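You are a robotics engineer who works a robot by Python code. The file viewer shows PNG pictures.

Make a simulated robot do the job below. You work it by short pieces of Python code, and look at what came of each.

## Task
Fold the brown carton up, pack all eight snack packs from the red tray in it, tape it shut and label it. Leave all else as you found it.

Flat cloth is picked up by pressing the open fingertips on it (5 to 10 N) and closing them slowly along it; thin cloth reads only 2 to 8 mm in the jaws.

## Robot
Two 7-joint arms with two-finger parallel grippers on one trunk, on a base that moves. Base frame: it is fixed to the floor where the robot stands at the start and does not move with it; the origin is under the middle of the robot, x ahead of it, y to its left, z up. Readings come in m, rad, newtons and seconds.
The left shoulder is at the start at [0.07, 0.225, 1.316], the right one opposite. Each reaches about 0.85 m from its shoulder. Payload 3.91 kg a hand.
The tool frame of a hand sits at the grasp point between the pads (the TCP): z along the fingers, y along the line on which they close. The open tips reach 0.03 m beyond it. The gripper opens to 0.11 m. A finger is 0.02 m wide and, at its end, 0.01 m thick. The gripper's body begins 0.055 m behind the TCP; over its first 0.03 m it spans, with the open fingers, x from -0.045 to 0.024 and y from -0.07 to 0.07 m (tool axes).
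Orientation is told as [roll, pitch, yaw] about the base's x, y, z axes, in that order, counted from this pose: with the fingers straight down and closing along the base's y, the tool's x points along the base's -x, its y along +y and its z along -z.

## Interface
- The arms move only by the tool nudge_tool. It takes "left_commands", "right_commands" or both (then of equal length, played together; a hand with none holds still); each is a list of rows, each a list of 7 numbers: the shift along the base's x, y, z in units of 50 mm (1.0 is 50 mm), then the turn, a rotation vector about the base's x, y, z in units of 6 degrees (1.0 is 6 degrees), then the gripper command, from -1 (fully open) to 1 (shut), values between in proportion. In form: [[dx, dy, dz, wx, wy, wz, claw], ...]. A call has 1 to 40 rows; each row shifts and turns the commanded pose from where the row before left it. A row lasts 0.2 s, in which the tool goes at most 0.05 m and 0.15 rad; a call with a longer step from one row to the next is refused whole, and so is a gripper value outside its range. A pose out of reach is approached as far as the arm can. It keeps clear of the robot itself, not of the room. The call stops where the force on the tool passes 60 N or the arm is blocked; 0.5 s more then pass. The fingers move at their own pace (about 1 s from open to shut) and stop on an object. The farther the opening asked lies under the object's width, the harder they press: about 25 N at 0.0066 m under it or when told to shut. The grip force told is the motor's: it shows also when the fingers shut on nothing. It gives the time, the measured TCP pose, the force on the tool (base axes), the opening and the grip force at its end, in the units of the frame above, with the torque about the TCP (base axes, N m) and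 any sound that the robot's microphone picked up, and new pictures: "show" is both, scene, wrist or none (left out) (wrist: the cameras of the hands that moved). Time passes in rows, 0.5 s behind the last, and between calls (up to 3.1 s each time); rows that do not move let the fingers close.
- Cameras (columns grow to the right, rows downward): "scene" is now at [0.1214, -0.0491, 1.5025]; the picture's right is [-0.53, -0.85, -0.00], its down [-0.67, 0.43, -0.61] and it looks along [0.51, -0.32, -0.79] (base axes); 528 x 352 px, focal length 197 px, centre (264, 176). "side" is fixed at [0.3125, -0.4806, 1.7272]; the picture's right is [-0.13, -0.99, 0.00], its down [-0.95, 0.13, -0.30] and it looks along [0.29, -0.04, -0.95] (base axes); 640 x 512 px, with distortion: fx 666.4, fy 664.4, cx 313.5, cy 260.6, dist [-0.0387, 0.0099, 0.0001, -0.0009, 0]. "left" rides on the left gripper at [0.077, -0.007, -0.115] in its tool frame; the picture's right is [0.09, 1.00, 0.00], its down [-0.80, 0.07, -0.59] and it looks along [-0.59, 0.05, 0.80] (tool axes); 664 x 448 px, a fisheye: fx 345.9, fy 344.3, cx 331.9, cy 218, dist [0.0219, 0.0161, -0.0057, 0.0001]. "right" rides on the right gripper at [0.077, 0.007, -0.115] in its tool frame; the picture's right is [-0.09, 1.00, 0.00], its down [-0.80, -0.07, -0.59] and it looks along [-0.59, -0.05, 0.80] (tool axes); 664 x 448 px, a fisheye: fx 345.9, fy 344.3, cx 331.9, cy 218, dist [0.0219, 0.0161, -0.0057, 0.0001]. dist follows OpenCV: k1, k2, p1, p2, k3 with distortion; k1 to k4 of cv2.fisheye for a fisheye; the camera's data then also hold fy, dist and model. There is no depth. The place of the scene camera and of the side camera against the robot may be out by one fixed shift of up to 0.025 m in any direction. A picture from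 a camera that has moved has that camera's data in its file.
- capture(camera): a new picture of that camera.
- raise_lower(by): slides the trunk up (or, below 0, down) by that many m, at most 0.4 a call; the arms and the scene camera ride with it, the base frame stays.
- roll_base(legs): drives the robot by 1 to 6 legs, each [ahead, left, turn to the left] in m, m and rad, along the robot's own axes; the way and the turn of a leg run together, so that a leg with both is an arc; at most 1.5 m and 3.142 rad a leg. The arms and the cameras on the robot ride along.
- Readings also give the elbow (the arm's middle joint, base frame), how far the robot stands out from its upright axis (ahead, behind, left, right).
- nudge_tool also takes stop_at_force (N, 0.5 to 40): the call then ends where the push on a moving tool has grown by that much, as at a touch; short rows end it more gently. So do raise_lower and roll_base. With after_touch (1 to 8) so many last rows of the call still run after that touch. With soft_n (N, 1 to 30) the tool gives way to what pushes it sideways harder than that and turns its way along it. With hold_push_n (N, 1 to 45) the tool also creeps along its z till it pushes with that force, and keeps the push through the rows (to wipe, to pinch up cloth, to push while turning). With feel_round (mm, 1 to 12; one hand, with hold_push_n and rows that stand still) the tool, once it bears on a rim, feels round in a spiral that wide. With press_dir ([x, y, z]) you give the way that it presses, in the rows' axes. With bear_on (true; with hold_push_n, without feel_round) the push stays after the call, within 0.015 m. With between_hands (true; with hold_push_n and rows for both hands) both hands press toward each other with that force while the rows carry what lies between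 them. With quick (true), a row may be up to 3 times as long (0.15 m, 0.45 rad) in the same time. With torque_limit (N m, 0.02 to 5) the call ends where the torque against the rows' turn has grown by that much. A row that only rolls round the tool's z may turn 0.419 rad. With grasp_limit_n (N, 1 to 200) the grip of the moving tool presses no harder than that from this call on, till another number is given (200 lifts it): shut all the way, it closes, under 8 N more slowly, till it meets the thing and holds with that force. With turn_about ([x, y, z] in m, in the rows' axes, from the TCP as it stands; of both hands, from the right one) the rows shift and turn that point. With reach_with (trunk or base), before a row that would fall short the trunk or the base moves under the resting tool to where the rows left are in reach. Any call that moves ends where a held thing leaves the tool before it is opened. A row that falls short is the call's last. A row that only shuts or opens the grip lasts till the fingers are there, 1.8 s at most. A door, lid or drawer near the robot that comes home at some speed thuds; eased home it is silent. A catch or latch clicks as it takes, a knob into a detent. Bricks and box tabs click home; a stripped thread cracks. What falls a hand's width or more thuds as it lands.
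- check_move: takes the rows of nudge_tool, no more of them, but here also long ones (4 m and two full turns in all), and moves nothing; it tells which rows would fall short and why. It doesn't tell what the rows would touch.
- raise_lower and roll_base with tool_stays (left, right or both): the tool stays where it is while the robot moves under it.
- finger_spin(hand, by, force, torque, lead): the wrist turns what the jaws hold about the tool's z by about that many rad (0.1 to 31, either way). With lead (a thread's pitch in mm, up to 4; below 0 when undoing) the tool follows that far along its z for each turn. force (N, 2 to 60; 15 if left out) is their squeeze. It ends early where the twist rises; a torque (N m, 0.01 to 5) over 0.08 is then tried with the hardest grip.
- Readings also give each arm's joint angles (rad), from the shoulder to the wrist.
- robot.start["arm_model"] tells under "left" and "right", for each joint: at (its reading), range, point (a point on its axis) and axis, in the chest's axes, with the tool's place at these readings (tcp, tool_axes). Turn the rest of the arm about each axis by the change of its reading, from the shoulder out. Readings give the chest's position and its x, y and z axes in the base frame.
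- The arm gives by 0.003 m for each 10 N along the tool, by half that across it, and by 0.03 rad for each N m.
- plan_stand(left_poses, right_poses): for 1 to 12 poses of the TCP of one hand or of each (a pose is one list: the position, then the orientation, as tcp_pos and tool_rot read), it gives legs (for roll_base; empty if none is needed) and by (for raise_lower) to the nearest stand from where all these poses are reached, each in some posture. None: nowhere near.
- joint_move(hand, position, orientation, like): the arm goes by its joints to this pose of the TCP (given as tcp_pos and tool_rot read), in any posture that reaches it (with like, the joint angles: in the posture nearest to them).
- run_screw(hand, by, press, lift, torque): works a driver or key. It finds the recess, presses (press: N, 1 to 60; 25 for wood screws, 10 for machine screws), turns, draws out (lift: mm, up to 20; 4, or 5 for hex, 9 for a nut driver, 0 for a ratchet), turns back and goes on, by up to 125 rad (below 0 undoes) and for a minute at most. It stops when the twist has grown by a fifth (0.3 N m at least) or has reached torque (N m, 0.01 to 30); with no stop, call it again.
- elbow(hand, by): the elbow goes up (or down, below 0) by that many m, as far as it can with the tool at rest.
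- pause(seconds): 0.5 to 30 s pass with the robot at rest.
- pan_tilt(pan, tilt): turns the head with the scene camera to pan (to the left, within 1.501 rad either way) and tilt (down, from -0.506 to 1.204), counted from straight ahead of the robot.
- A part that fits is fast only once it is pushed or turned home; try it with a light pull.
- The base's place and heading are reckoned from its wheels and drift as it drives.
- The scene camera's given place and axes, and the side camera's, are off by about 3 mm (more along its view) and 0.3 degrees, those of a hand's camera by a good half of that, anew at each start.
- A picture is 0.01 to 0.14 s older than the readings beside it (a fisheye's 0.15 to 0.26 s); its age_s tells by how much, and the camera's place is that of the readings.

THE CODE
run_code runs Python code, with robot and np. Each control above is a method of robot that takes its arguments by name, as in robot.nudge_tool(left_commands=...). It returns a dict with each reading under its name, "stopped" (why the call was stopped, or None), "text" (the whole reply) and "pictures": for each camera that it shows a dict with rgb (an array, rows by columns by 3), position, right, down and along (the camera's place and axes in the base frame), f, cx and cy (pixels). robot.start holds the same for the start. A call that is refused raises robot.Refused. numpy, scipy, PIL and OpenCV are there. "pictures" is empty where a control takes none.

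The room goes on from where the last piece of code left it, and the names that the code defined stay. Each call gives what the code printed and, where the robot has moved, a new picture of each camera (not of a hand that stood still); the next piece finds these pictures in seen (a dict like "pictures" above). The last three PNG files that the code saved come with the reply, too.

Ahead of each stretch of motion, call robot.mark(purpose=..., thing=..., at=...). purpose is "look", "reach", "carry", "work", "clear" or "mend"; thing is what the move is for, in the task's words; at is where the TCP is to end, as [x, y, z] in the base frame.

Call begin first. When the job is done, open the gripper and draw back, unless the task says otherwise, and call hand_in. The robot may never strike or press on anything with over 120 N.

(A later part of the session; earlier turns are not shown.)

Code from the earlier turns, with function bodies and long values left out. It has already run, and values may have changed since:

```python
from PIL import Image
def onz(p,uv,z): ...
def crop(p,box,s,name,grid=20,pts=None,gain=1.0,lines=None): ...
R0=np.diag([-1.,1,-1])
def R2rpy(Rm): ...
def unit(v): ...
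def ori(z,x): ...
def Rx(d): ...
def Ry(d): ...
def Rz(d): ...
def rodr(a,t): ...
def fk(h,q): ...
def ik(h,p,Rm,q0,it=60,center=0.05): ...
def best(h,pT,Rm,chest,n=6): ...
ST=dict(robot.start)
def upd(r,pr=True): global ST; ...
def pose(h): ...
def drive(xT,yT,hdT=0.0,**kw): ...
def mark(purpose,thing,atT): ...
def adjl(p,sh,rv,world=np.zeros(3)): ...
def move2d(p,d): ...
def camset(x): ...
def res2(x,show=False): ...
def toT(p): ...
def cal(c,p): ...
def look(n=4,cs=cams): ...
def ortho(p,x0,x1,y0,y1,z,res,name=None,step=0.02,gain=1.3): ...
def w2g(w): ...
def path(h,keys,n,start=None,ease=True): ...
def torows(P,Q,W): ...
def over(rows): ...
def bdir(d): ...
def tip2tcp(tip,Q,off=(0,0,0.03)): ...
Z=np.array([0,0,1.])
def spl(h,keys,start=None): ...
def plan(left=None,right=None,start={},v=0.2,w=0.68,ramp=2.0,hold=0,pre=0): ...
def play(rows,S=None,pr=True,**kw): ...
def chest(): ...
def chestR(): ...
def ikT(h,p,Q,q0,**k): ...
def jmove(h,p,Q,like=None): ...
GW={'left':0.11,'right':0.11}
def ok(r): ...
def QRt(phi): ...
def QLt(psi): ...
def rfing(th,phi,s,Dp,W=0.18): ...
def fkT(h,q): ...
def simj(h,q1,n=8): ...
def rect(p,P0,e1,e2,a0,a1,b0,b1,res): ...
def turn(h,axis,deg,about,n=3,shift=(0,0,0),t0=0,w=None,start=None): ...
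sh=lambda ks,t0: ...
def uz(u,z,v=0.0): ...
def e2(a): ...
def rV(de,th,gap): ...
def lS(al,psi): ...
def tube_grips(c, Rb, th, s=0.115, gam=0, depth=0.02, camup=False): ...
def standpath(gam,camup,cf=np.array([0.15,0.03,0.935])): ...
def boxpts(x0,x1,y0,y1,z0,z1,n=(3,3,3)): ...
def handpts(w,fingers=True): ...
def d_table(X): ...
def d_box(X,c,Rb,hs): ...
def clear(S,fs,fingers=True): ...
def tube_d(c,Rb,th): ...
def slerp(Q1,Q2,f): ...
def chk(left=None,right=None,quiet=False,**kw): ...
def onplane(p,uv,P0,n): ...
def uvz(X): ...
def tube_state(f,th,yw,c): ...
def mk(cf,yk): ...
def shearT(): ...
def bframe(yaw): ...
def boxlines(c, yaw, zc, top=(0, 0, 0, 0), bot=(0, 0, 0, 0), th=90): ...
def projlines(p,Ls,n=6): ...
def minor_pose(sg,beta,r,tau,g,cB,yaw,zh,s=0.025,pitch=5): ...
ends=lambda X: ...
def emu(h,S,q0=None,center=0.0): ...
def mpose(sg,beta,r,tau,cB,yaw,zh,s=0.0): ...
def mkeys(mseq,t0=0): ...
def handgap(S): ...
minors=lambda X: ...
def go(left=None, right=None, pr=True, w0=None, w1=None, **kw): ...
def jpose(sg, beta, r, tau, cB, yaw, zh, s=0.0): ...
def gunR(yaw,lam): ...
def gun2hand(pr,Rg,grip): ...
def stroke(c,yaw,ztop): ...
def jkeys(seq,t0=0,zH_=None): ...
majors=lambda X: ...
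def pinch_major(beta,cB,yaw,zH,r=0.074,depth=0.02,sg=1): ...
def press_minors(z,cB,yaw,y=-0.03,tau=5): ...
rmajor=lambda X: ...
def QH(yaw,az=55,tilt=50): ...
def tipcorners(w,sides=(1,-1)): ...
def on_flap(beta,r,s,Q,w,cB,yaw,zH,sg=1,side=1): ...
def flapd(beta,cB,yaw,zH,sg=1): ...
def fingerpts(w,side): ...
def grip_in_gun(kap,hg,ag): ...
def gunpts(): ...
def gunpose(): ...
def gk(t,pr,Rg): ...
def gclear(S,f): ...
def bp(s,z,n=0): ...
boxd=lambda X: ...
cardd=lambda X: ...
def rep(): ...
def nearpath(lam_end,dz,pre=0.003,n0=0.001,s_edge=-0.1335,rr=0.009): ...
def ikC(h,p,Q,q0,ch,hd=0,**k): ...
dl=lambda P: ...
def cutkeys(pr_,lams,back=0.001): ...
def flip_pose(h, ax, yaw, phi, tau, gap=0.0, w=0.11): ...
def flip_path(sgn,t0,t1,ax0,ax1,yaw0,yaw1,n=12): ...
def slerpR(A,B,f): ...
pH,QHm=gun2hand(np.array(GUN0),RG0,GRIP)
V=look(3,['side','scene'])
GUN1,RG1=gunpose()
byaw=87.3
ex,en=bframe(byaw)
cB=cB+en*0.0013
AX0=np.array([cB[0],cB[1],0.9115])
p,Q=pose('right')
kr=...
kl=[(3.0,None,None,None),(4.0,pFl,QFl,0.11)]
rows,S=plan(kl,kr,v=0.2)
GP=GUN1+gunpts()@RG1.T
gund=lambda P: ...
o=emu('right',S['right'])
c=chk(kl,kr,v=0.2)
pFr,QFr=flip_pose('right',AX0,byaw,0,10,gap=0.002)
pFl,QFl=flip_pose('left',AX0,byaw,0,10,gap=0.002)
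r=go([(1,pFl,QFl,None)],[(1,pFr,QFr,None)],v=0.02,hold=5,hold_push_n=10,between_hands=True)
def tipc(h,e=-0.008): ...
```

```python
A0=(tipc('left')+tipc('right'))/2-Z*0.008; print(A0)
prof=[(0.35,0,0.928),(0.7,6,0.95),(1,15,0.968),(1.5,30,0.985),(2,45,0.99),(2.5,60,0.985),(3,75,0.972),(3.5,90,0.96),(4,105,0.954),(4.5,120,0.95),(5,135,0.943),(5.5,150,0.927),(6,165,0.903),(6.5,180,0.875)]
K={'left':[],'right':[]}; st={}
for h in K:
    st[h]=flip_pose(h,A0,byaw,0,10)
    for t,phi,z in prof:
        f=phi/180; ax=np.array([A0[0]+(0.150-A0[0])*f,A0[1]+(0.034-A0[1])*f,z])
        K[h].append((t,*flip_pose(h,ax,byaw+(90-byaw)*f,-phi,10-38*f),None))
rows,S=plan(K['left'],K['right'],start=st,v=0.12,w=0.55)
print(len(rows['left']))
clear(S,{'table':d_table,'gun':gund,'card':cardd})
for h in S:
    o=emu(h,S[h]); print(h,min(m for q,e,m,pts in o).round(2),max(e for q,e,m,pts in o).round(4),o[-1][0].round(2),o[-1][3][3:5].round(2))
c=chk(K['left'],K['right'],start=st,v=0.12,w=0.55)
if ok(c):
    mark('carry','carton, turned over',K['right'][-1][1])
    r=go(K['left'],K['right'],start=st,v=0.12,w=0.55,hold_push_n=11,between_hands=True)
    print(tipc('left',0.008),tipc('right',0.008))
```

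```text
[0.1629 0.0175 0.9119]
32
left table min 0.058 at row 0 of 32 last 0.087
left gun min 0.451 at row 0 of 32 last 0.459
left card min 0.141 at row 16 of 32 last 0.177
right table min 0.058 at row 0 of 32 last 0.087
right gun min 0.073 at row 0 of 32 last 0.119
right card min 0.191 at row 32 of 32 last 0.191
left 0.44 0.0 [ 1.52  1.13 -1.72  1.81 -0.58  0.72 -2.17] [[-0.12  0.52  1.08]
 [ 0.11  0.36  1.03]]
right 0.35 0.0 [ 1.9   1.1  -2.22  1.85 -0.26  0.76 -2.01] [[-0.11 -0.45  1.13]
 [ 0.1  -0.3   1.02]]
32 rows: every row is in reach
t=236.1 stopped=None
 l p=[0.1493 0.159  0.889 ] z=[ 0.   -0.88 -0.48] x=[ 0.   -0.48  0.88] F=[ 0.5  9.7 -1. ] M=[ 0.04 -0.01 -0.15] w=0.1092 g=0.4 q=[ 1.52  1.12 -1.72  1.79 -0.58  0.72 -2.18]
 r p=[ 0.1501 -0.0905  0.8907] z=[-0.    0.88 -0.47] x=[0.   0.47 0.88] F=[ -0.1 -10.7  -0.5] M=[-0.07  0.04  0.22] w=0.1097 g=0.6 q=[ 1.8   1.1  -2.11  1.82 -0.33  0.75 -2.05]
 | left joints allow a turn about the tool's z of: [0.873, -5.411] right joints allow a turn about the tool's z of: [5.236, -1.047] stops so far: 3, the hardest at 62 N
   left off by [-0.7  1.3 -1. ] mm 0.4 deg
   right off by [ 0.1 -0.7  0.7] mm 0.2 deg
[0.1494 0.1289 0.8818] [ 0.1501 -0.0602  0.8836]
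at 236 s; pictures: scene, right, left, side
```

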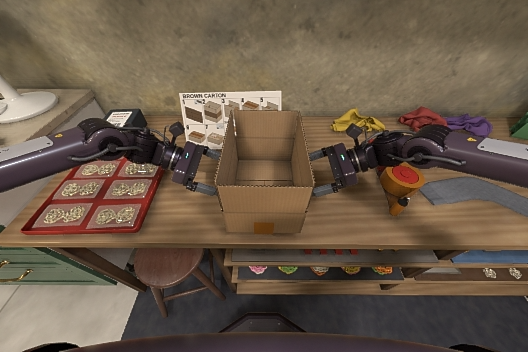

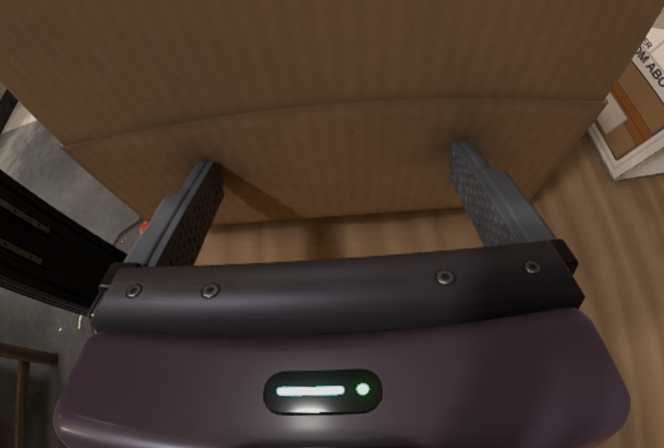

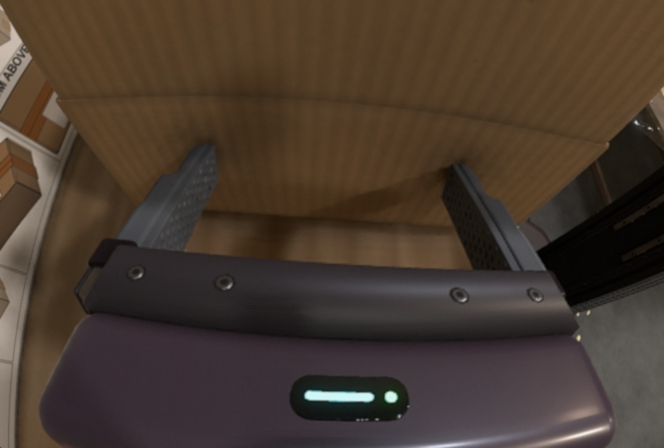

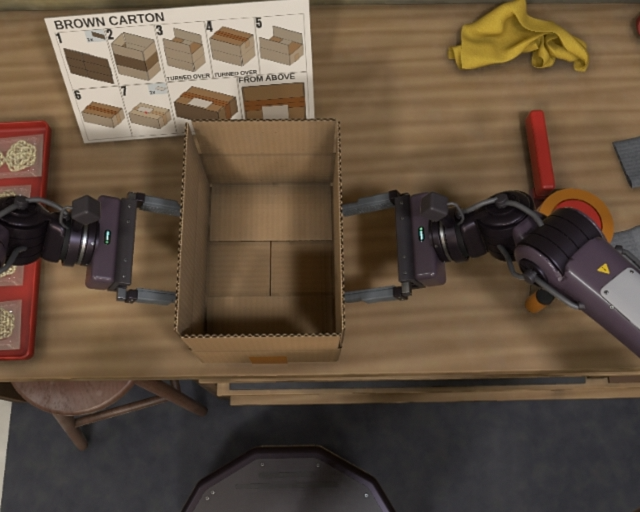

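```python
V=look(6,['side','scene'])
crop(V['side'],(0,340,420,512),3,'side.png',grid=20,gain=1.6)
Image.fromarray(V['scene']['rgb']).resize((1584,1056),Image.BICUBIC).save('scene.png')
for uv in ((82,447),(205,412),(180,405),(250,455),(320,446),(390,490),(185,505)):
    print(uv,onz(V['side'],np.array(uv,float),0.0).round(3),onz(V['side'],np.array(uv,float),0.25).round(3),onz(V['side'],np.array(uv,float),0.45).round(3))
print(ST['stands out'],chest())
```

```text
(82, 447) [-0.074  0.553  0.   ] [-0.08   0.469  0.25 ] [-0.085  0.401  0.45 ]
(205, 412) [0.008 0.248 0.   ] [-0.009  0.208  0.25 ] [-0.024  0.176  0.45 ]
(180, 405) [0.027 0.312 0.   ] [0.006 0.263 0.25 ] [-0.01   0.223  0.45 ]
(250, 455) [-0.098  0.133  0.   ] [-0.1   0.11  0.25] [-0.102  0.091  0.45 ]
(320, 446) [-0.079 -0.042  0.   ] [-0.084 -0.039  0.25 ] [-0.088 -0.037  0.45 ]
(390, 490) [-0.186 -0.211  0.   ] [-0.176 -0.184  0.25 ] [-0.167 -0.163  0.45 ]
(185, 505) [-0.214  0.29   0.   ] [-0.2    0.244  0.25 ] [-0.188  0.207  0.45 ]
[0.556, 0.265, 0.557, 0.561] [-0.3366  0.0316  1.0952]
at 236 s; pictures: side.png, scene.png
```

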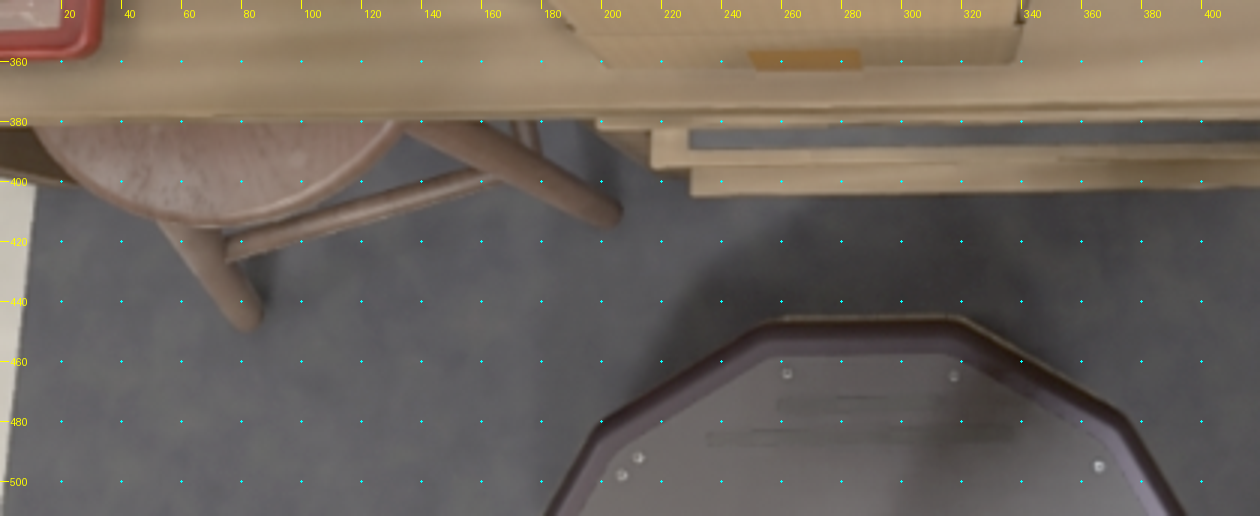

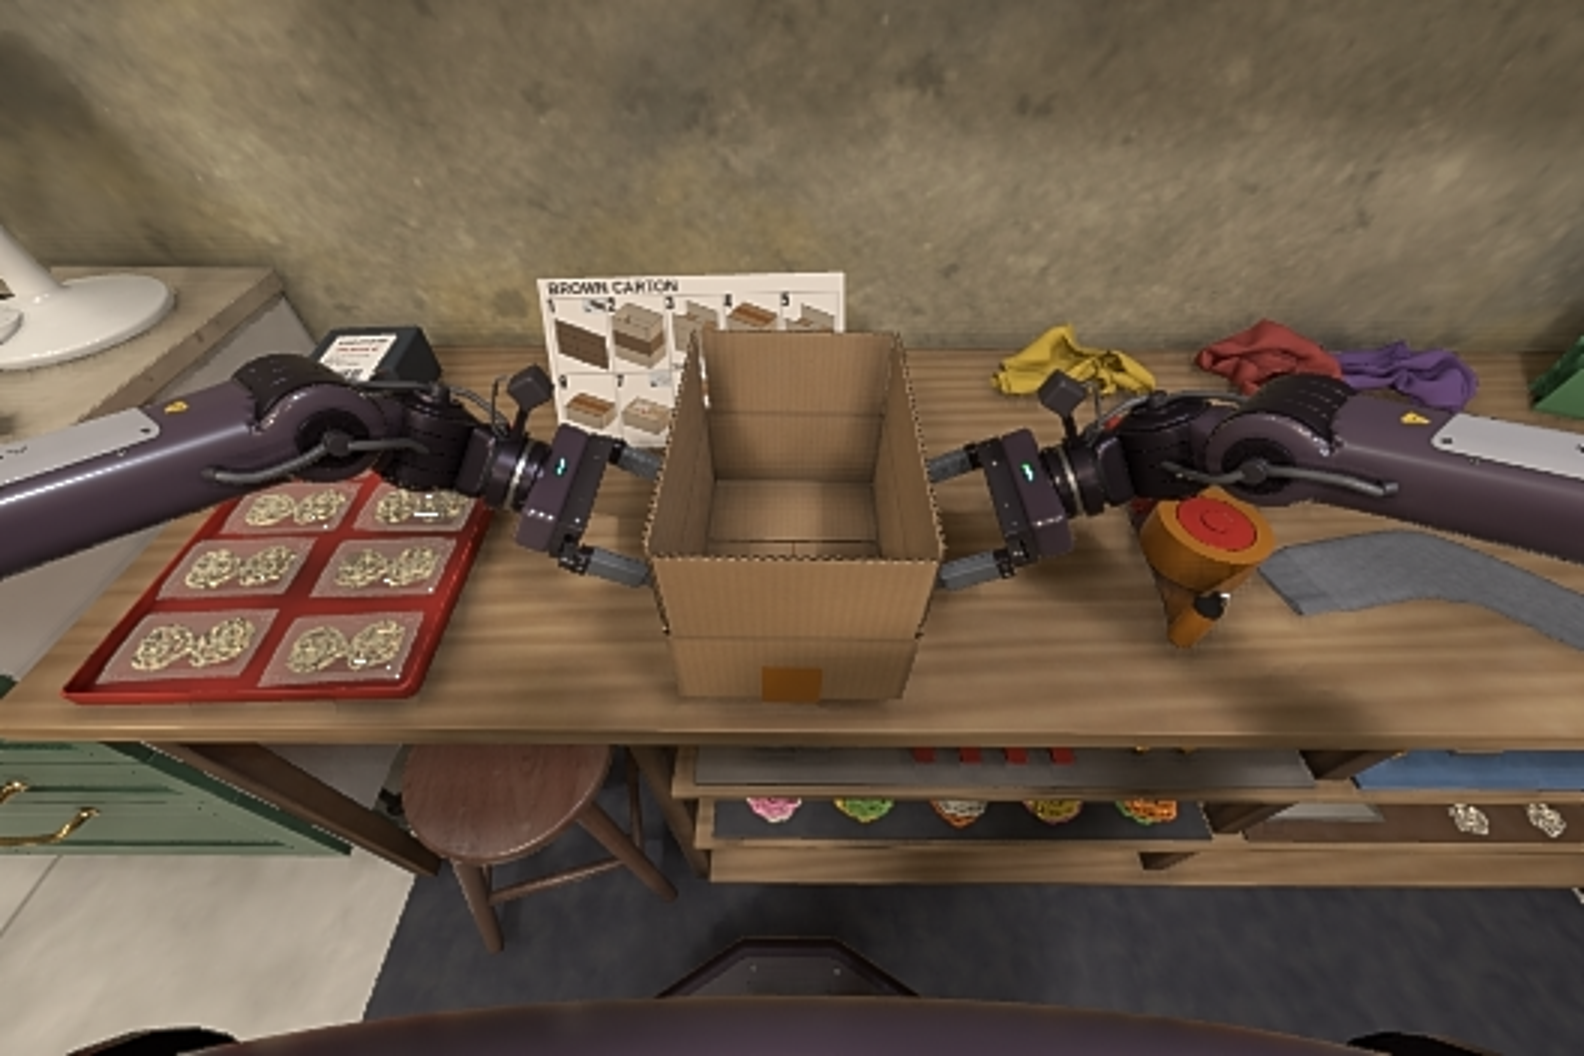

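```python
P=V['scene']
for nm,uv in dict(nl=(193,648),nr=(345,648),l2=(238,568),r2=(385,568),l3=(295,508),r3=(425,506)).items():
    print(nm,onz(P,np.array(uv)/3-1/3,0.80).round(3))
print('counter',[onz(P,np.array(uv)/3,0.92).round(3) for uv in ((272,268),(90,415))])
print('side far right',onz(V['side'],np.array([2,158.]),0.80).round(3))
def packQ(az,pitch=0,roll=0):
    # az: heading of the camera side (tool x), deg; pitch: hand back leans away from camera side; roll: about tool x
    return Rz(az-180)@Ry(pitch)@R0@Rx(roll)
print(packQ(180).round(2),packQ(180,20).round(2))
def bestC(h,p,Q,ch,hd,seeds):
    out=[ikC(h,p,Q,s,ch,hd) for s in seeds]; out.sort(key=lambda a:(a[1]>0.002,-a[2] if a[1]<=0.002 else a[1])); return out[0]
seeds=[np.array([1.2,1.0,-1.5,1.5,-0.5,0.7,q7]) for q7 in (-2,0,2)]
packs=[(x,y) for x in (0.075,0.335) for y in (0.445,0.59)]
for by,hd in ((0.175,0),(0.22,0),(0.22,-12)):
  for cz in (1.1,1.17,1.24):
    ch=np.array([-0.338,by,cz]); s=''
    for az in (90,-90):
        s+=' az%d:'%az
        for x,y in packs:
            q,e,mg,pts=bestC('left',np.array([x,y,0.815]),packQ(az),ch,hd,seeds); s+=' %s(%.1f)'%('%.2f'%mg if e<0.002 else 'X%.3f'%e,q[6])
    s+=' | box:'
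    for sx,az in ((0.062,180),(-0.062,0)):
        for n in (0.033,-0.033):
            Q=Rx(np.sign(n)*15)@packQ(az)
            q,e,mg,pts=bestC('left',np.array([0.15+sx,0.175+n,0.82]),Q,ch,hd,seeds); s+=' %s(%.1f)'%('%.2f'%mg if e<0.002 else 'X%.3f'%e,q[6])
    print(by,hd,cz,s)
```

```text
nl [0.068 0.581 0.8  ]
nr [0.07  0.443 0.8  ]
l2 [0.161 0.598 0.8  ]
r2 [0.163 0.449 0.8  ]
l3 [0.245 0.588 0.8  ]
r3 [0.25  0.445 0.8  ]
counter [array([0.565, 0.724, 0.92 ]), array([0.253, 0.716, 0.92 ])]
side far right [0.334 0.443 0.8  ]
[[-1.  0.  0.]
 [ 0.  1.  0.]
 [ 0.  0. -1.]] [[-0.94  0.   -0.34]
 [ 0.    1.    0.  ]
 [ 0.34  0.   -0.94]]
0.175 0 1.1  az90: 0.10(1.0) 0.00(0.4) 0.12(0.4) X0.033(0.1) az-90: 0.11(-2.2) 0.00(-2.7) 0.17(1.6) 0.31(1.8) | box: 0.02(2.6) 0.19(2.6) 0.24(0.0) 0.39(-0.1)
0.175 0 1.17  az90: 0.18(0.9) 0.14(0.4) 0.05(0.6) X0.034(0.2) az-90: 0.20(-2.3) 0.16(-2.7) 0.34(1.8) X0.043(-2.9) | box: 0.04(0.6) 0.21(2.5) 0.21(-0.0) 0.39(-0.2)
0.175 0 1.24  az90: 0.27(0.8) 0.29(0.3) X0.022(0.7) X0.039(0.5) az-90: 0.30(-2.4) 0.22(-2.8) 0.49(1.7) X0.039(-2.6) | box: 0.00(2.4) 0.23(2.2) 0.18(-0.1) 0.39(-0.4)
0.22 0 1.1  az90: 0.15(1.1) 0.01(0.6) 0.16(0.5) X0.016(0.3) az-90: 0.16(-2.0) 0.02(-2.5) 0.16(1.7) X0.025(-2.8) | box: 0.00(2.6) 0.17(2.6) 0.23(0.0) 0.40(-0.0)
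0.22 0 1.17  az90: 0.20(1.0) 0.15(0.5) 0.07(0.6) X0.033(0.4) az-90: 0.22(-2.1) 0.17(-2.6) 0.33(1.8) 0.43(1.7) | box: 0.07(0.8) 0.18(2.5) 0.19(-0.0) 0.39(-0.2)
0.22 0 1.24  az90: 0.26(0.9) 0.28(0.5) X0.018(0.7) X0.030(0.5) az-90: 0.30(-2.2) 0.33(-2.7) 0.42(1.7) 0.26(1.3) | box: 0.18(0.9) 0.21(2.2) 0.15(-0.1) 0.39(-0.4)
0.22 -12 1.1  az90: 0.00(1.1) 0.40(0.7) 0.13(0.5) 0.08(0.1) az-90: 0.00(-2.1) 0.40(-2.5) 0.22(-2.5) 0.17(-2.8) | box: 0.03(2.8) 0.18(2.8) 0.23(0.2) 0.37(0.1)
0.22 -12 1.17  az90: 0.14(1.0) 0.49(0.6) 0.18(0.5) 0.17(0.1) az-90: 0.14(-2.1) 0.28(-2.6) 0.31(-2.6) 0.30(2.1) | box: 0.03(2.8) 0.20(2.6) 0.22(0.1) 0.38(-0.1)
0.22 -12 1.24  az90: 0.28(0.9) 0.42(0.5) 0.24(0.3) 0.33(0.2) az-90: 0.29(-2.2) 0.33(-2.7) 0.40(-2.6) 0.49(1.8) | box: 0.15(0.9) 0.22(2.4) 0.19(0.1) 0.40(-0.3)
at 236 s; pictures: none, as the robot has not moved
```

```python
mark('carry','carton, beside the tray',np.array([0.15,0.04,0.86]))
r=drive(-0.328,0.235,-12)
def midax(): return (tipc('left',0.008)+tipc('right',0.008))/2-Z*0.008
A1=midax(); d=tipc('left',0.008)-tipc('right',0.008); y1=np.degrees(np.arctan2(d[1],d[0])); print(A1,y1)
K={'left':[],'right':[]}; st={}
for h in K:
    st[h]=flip_pose(h,A1,y1,-180,-28)
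    for t,f,z in ((1,0.6,A1[2]-0.006),(1.7,1,A1[2]-0.016),(2,1,A1[2]-0.022)):
        K[h].append((t,*flip_pose(h,np.array([A1[0]+(0.150-A1[0])*f,A1[1]+(0.165-A1[1])*f,z]),y1+(90-y1)*f,-180,-28),None))
c=chk(K['left'],K['right'],start=st,v=0.08,w=0.3)
if ok(c) and not r['stopped']:
    r=go(K['left'],K['right'],start=st,v=0.08,w=0.3,hold_push_n=10,between_hands=True); print(midax())
```

```text
t=243.5 stopped=None
 l p=[0.1725 0.2512 0.8888] z=[-0.19 -0.86 -0.47] x=[-0.1  -0.46  0.88] F=[ 1.4 11.  -1.4] M=[ 0.07 -0.03 -0.18] w=0.1092 g=0.1 q=[ 1.52  1.12 -1.72  1.79 -0.58  0.73 -2.18]
 r p=[0.1198 0.0077 0.8892] z=[ 0.19  0.86 -0.47] x=[0.1  0.46 0.88] F=[ -2.4 -10.2  -1. ] M=[-0.07  0.08  0.2 ] w=0.1097 g=0.1 q=[ 1.8   1.1  -2.11  1.82 -0.33  0.75 -2.05]
 | stops so far: 3, the hardest at 62 N
base T [-0.3251  0.2307] -11.977353664673261 chest [-0.3297  0.2321  1.0969] [0.556, 0.265, 0.557, 0.561]
[0.1461 0.1295 0.8738] 77.92019904000072
5 rows: every row is in reach
t=244.9 stopped=None
 l p=[0.1492 0.2903 0.8667] z=[-0.01 -0.88 -0.47] x=[-0.   -0.47  0.88] F=[ 0.2  5.1 -1.2] M=[ 0.05 -0.07 -0.02] w=0.1092 g=0.1 q=[ 1.42  1.35 -1.72  1.99 -0.45  0.55 -2.12]
 r p=[0.149  0.0402 0.8677] z=[ 0.01  0.88 -0.47] x=[0.01 0.47 0.88] F=[-1.1 -6.7 -0.7] M=[-0.04  0.03  0.2 ] w=0.1097 g=0.6 q=[ 1.73  0.84 -2.11  1.58 -0.3   0.93 -2.12]
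 | left joints allow a turn about the tool's z of: [0.873, -5.061] right joints allow a turn about the tool's z of: [5.76, -1.222] stops so far: 3, the hardest at 62 N
   left off by [-0.8  1.6 -0.2] mm 0.5 deg
   right off by [-1.  -1.1  0.8] mm 0.5 deg
[0.1491 0.1653 0.8521]
at 245 s; pictures: scene, right, left, side
```

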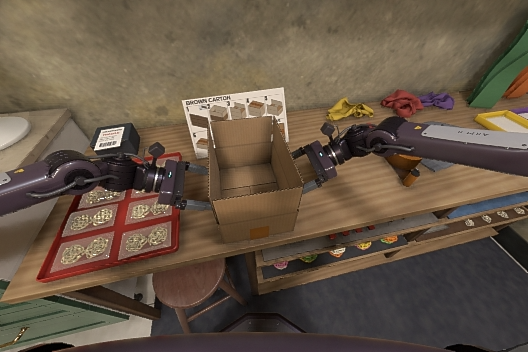

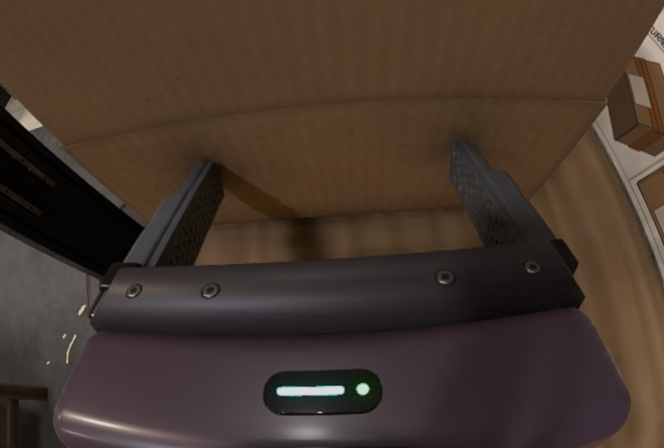

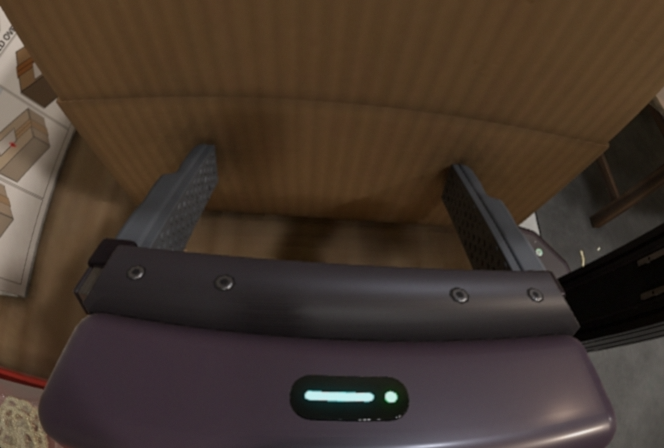

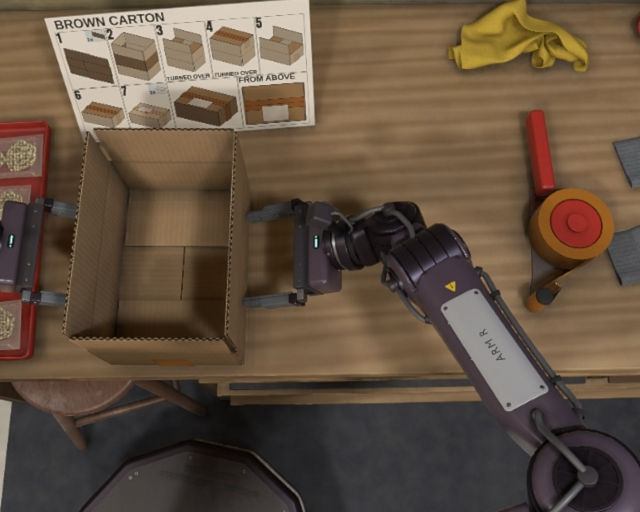

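```python
pl,Ql=pose('left'); p,Q=pose('right')
r=go([(1,pl-Z*0.014,Ql,None)],[(1,p-Z*0.014,Q,None)],v=0.015,stop_at_force=2.5); print(midax())
V=look(4,['side','scene'])
P=V['side']
L=boxlines(np.array([0.149,0.165,0]),90,0.8345,0,0) if False else None
```

```text
t=246.5 stopped=stopped in row 5 (right hand): the force on the tool changed by as much as was asked; the commanded pose now lies on the row's line, as far along as the tool got
 l p=[0.1501 0.2893 0.8591] z=[-0.   -0.88 -0.47] x=[ 0.   -0.47  0.88] F=[0.6 4.2 0.2] M=[ 0.01 -0.05  0.01] w=0.1092 g=0.1 q=[ 1.4   1.35 -1.73  1.99 -0.44  0.53 -2.13]
 r p=[0.1505 0.04   0.8595] z=[ 0.    0.88 -0.47] x=[0.   0.47 0.88] F=[-0.3 -4.3 -0.8] M=[-0.04 -0.02  0.12] w=0.1097 g=0.2 q=[ 1.71  0.83 -2.11  1.57 -0.3   0.94 -2.14]
 | left joints allow a turn about the tool's z of: [0.873, -5.236] right joints allow a turn about the tool's z of: [5.76, -1.222] stops so far: 3, the hardest at 62 N stopped in row 5 (right hand): the force on the tool changed by as much as was asked; the commanded pose now lies on the row's line, as far along as the tool got
[0.1503 0.1647 0.8442]
at 246 s; pictures: scene, right, left, side
```

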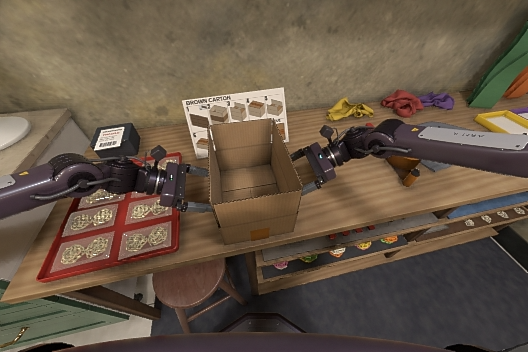

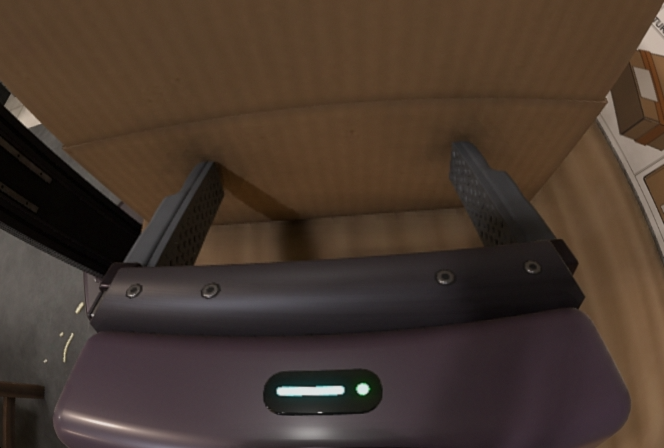

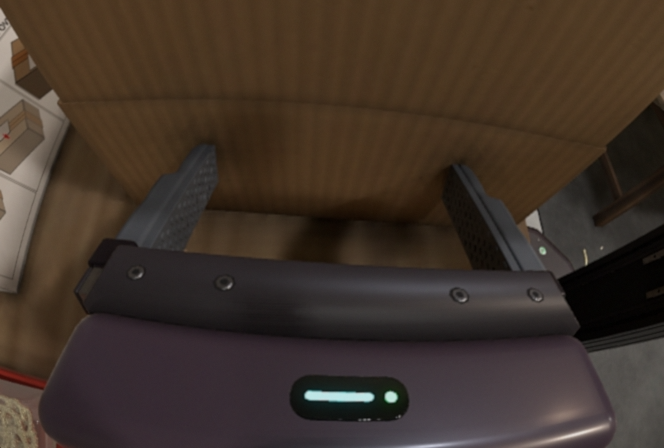

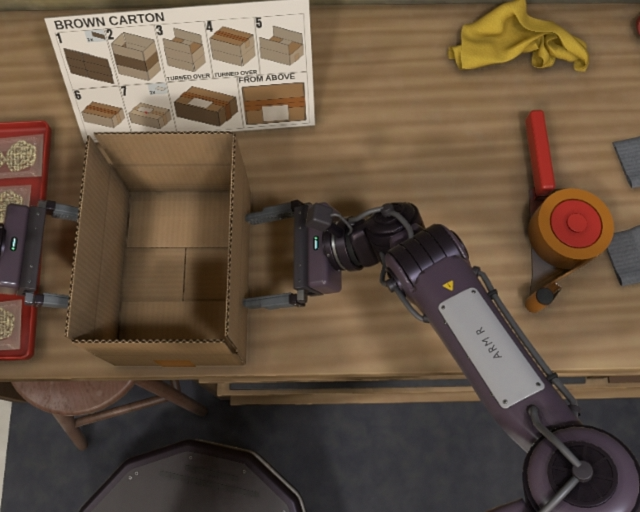

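```python
cB=np.array([0.1503,0.1647,0]); byaw=90.0; ex,en=bframe(byaw); ZC=0.8345
L=boxlines(cB,byaw,ZC,(0,0,0,0),None)
crop(V['side'],(40,110,280,380),4,'side.png',lines=projlines(V['side'],L))
crop(V['scene'],(190,105,320,255),7,'scene.png',lines=projlines(V['scene'],L))
crop(V['scene'],(25,145,195,290),7,'tray.png')
```

```text
at 246 s; pictures: side.png, scene.png, tray.png
```

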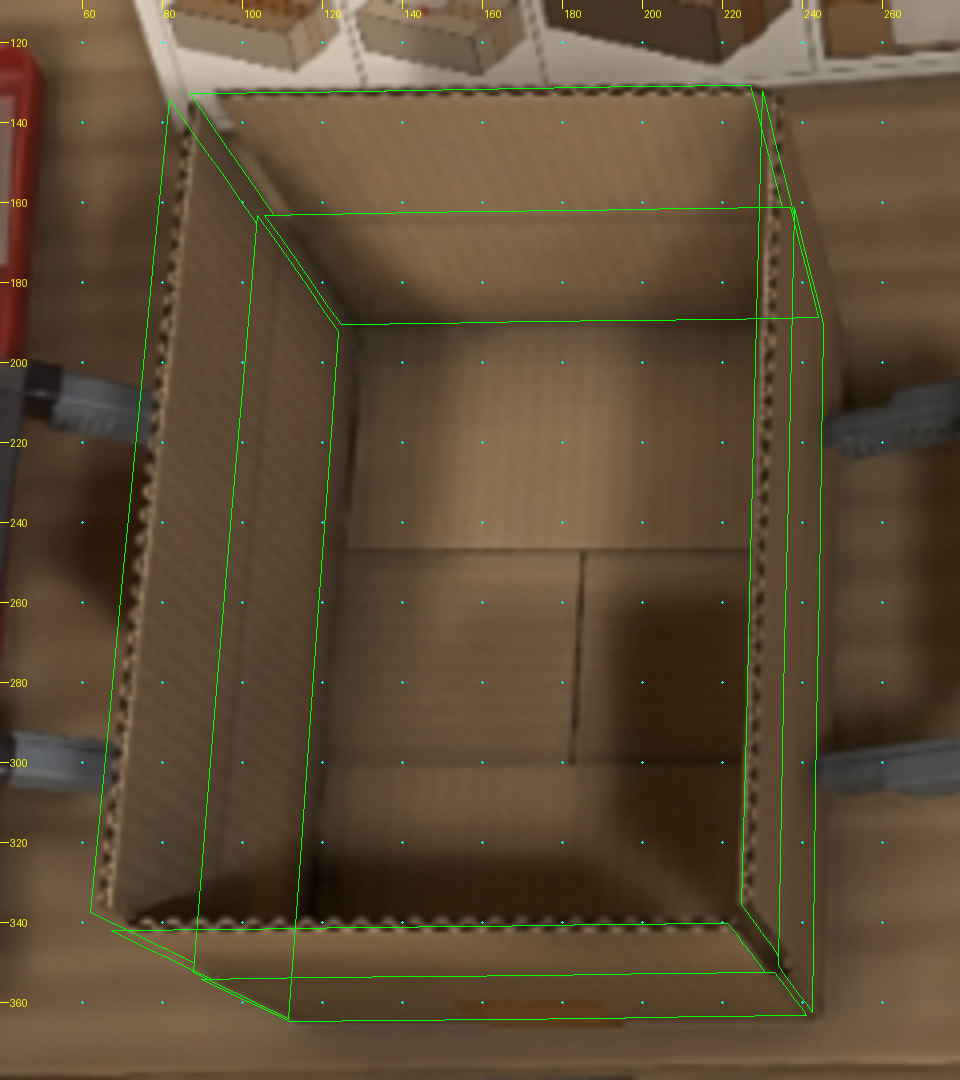

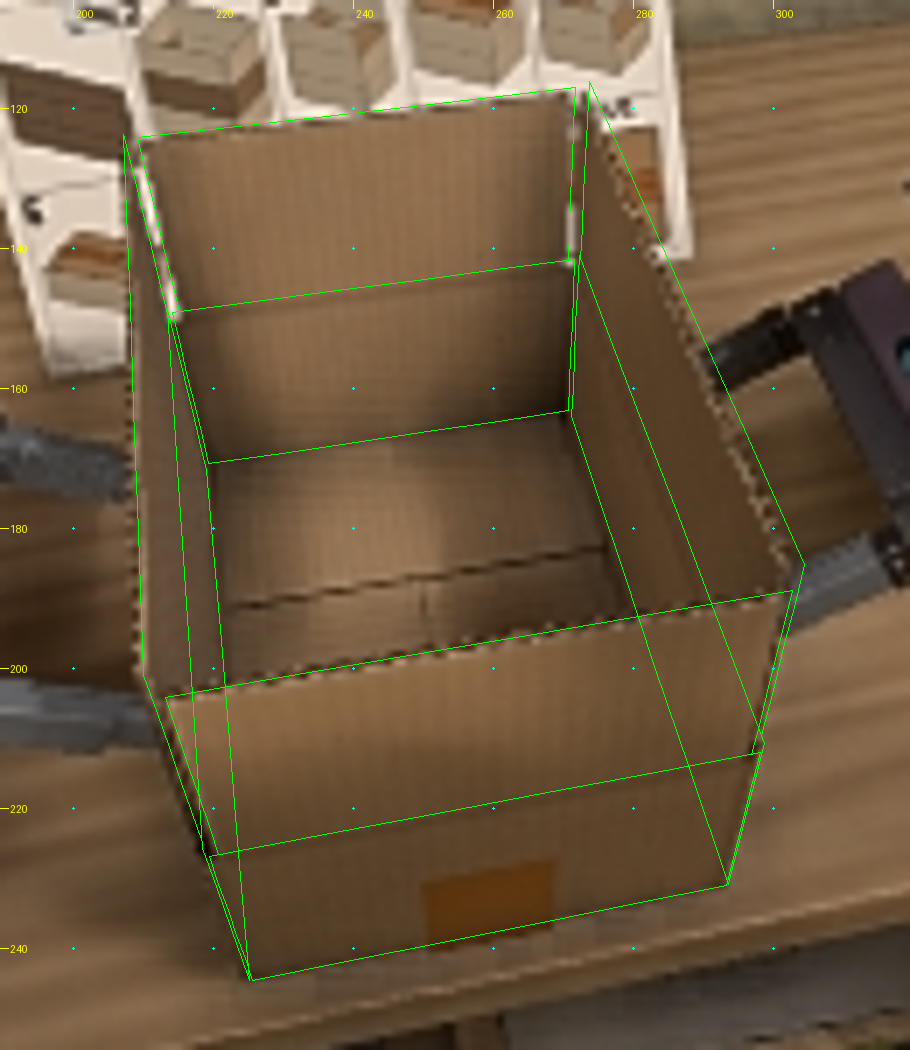

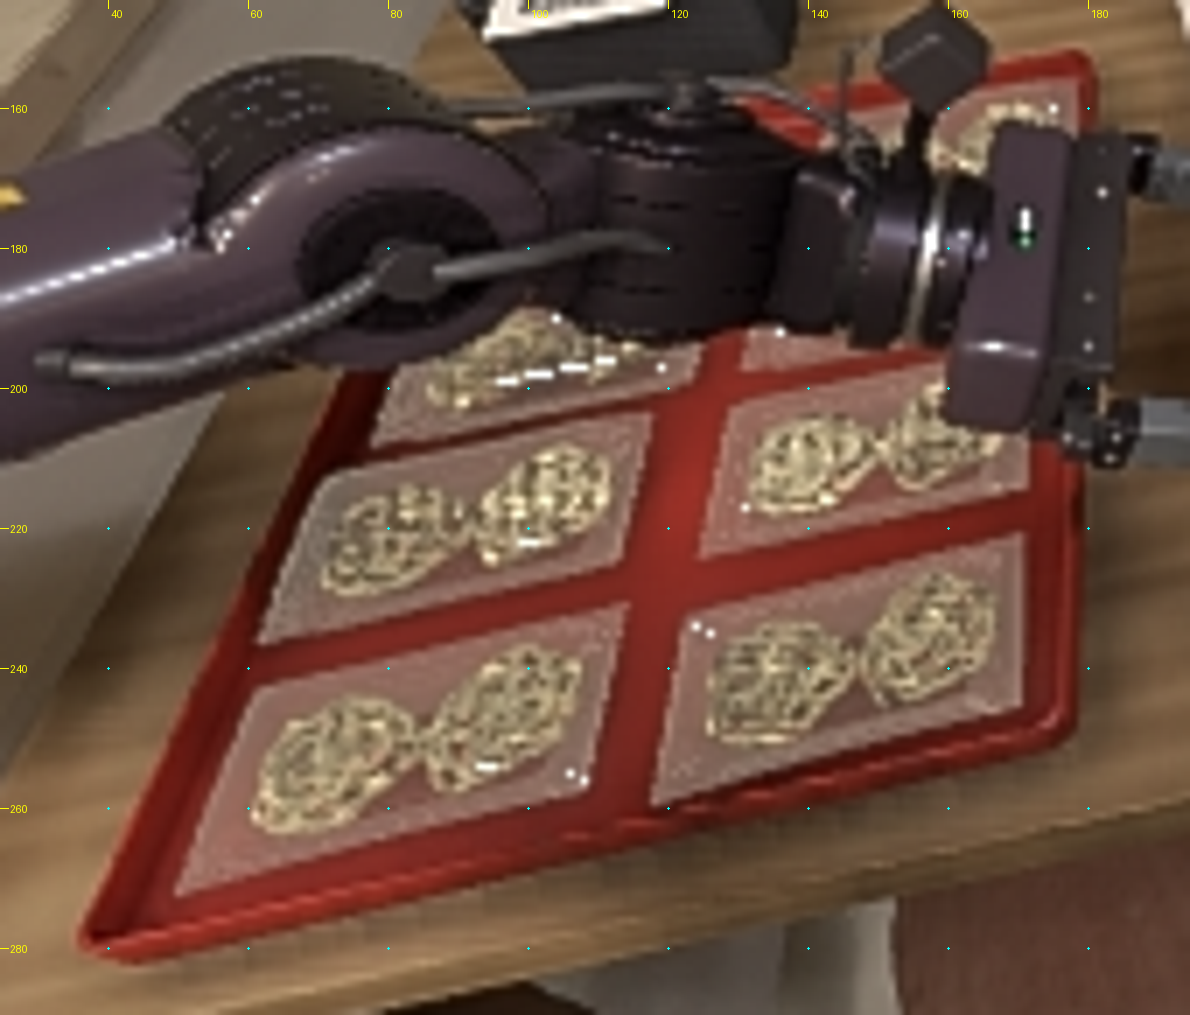

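```python
pl,Ql=pose('left'); p,Q=pose('right')
mark('clear','carton',pl+en*0.03+Z*0.15)
r=go([(1,pl+en*0.03+Z*0.01,Ql,None)],[(1,p-en*0.075+Z*0.01,Q,None)],v=0.15,pr=False)
r=upd(robot.raise_lower(by=0.14))
pl,Ql=pose('left')
Qp=packQ(-90); ph=np.array([0.163,0.449,0.885])
kl=[(1,np.array([0.157,0.40,0.985]),slerpR(Ql,Qp,0.55),0.097),(1.7,ph+Z*0.03,Qp,0.088),(2.1,ph,Qp,0.088)]
rows,S=plan(kl,None,v=0.2)
def openbox(X):  # distance to the four walls with upright flaps
    out=[]
    for c_,hs in ((bp(0.132,0.876),[0.0015,0.092,0.096]),(bp(-0.132,0.876),[0.0015,0.092,0.096]),(bp(0,0.878,0.092),[0.132,0.0015,0.098]),(bp(0,0.878,-0.092),[0.132,0.0015,0.098])):
        out.append(d_box(X,c_,np.c_[ex,en,Z],hs))
    return np.min(out,0)
clear(S,{'carton':openbox,'table':d_table})
o=emu('left',S['left']); print(min(m for q,e,m,pts in o).round(2),max(e for q,e,m,pts in o).round(4),o[-1][0].round(2),o[-1][3][3:5].round(2))
if ok(chk(kl,None,v=0.2)):
    mark('reach','snack pack',ph-Z*0.07)
    r=go(kl,None,v=0.2)
V=look(4,['left','scene','side'])
crop(V['left'],(0,0,664,448),2,'left.png',grid=40)
```

```text
t=250.7 stopped=None
 l p=[0.1478 0.3181 1.0068] z=[-0.   -0.88 -0.47] x=[-0.   -0.47  0.88] F=[-0.  -0.6  0.7] M=[0.05 0.02 0.01] w=0.1092 g=0.0 q=[ 1.41  1.42 -1.71  1.99 -0.48  0.61 -2.17]
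 r p=[ 0.149  -0.0307  1.0108] z=[ 0.01  0.89 -0.47] x=[0.01 0.47 0.89] F=[ 0.1 -0.3 -0.1] M=[ 0.   -0.03  0.  ] w=0.1096 g=0.0 q=[ 1.78  0.9  -2.19  1.48 -0.34  1.1  -2.22]
 | stops so far: 3, the hardest at 62 N
left carton min 0.038 at row 0 of 10 last 0.093
left table min 0.075 at row 10 of 10 last 0.075
0.09 0.0 [ 1.54  1.12 -1.82  1.83 -1.31 -0.09 -2.23] [[-0.01  0.66  1.23]
 [ 0.17  0.45  1.15]]
10 rows: every row is in reach
t=253.1 stopped=None
 l p=[0.1638 0.4482 0.8877] z=[-0.   -0.01 -1.  ] x=[ 0. -1.  0.] F=[-0.5  0.1 -0.3] M=[-0.01 -0.01  0.02] w=0.0876 g=0.2 q=[ 1.64  1.09 -1.94  1.82 -1.26 -0.04 -2.22]
 r p=[ 0.1485 -0.0306  1.0116] z=[ 0.01  0.89 -0.47] x=[0.   0.47 0.89] F=[-1.  -0.2  0.4] M=[-0.01 -0.01  0.04] w=0.1096 g=0.0 q=[ 1.78  0.9  -2.19  1.48 -0.34  1.1  -2.22]
 | left joints allow a turn about the tool's z of: [0.873, -5.236] stops so far: 3, the hardest at 62 N
   left off by [ 0.8 -0.8  2.7] mm 0.4 deg
at 253 s; pictures: scene, right, left, side, left.png
```

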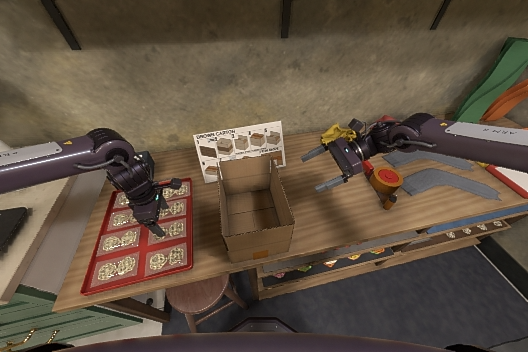

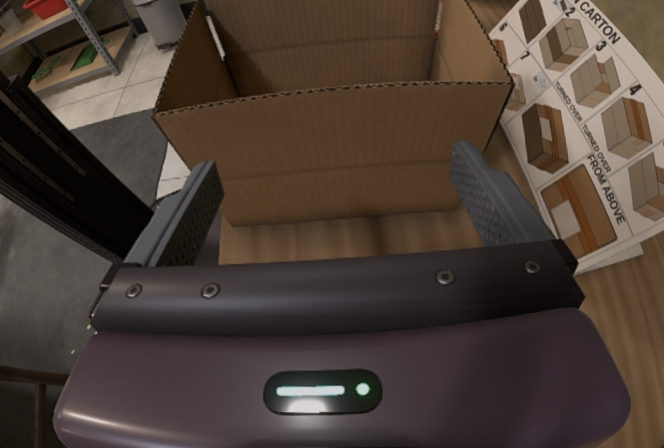

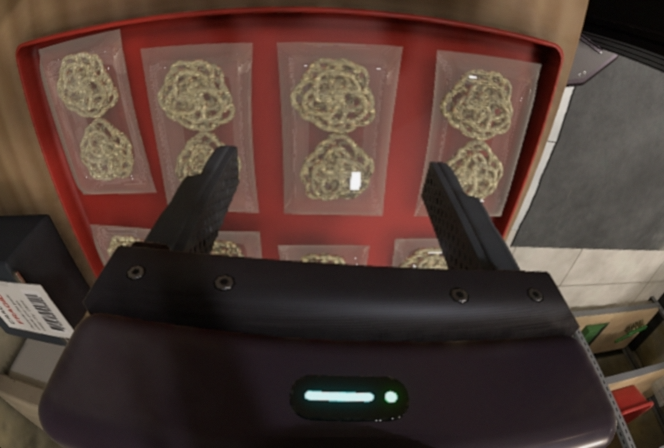

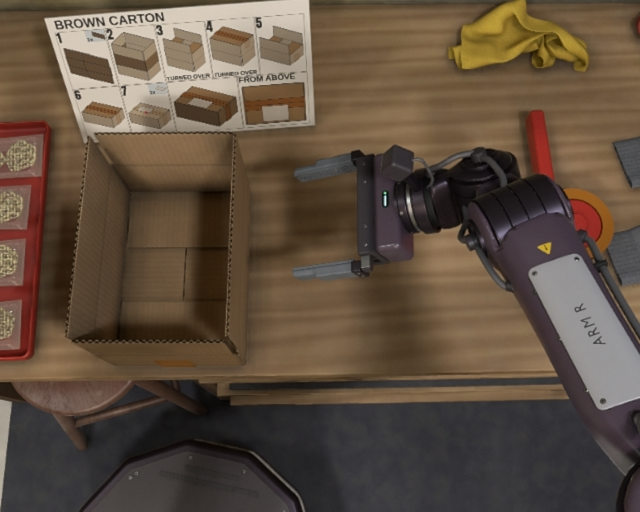

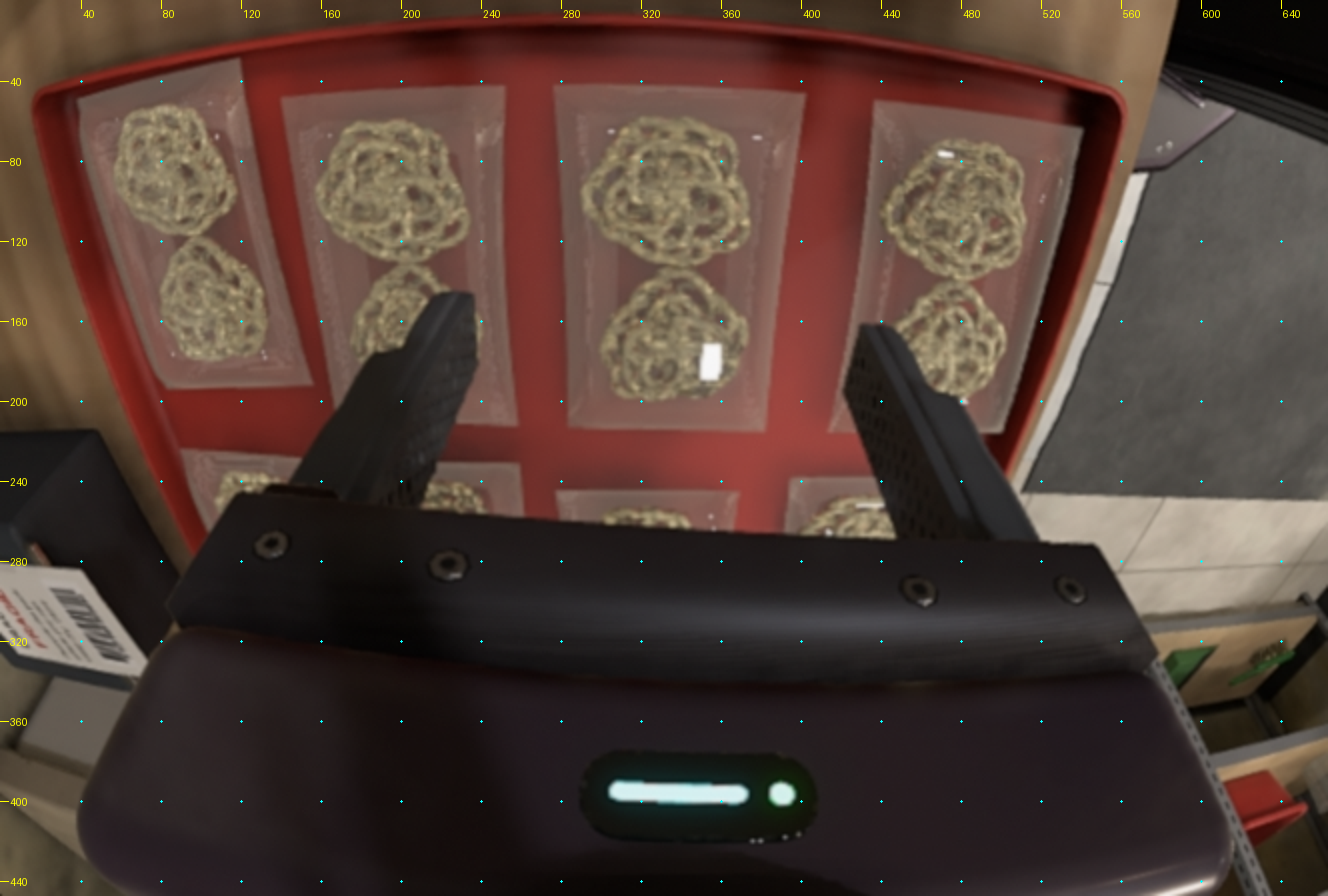

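```python
V=look(8,['left','scene','side'])
crop(V['side'],(0,115,60,365),5,'side.png',grid=10)
crop(V['scene'],(75,170,200,300),8,'scene.png',grid=10)
```

```text
at 253 s; pictures: side.png, scene.png
```

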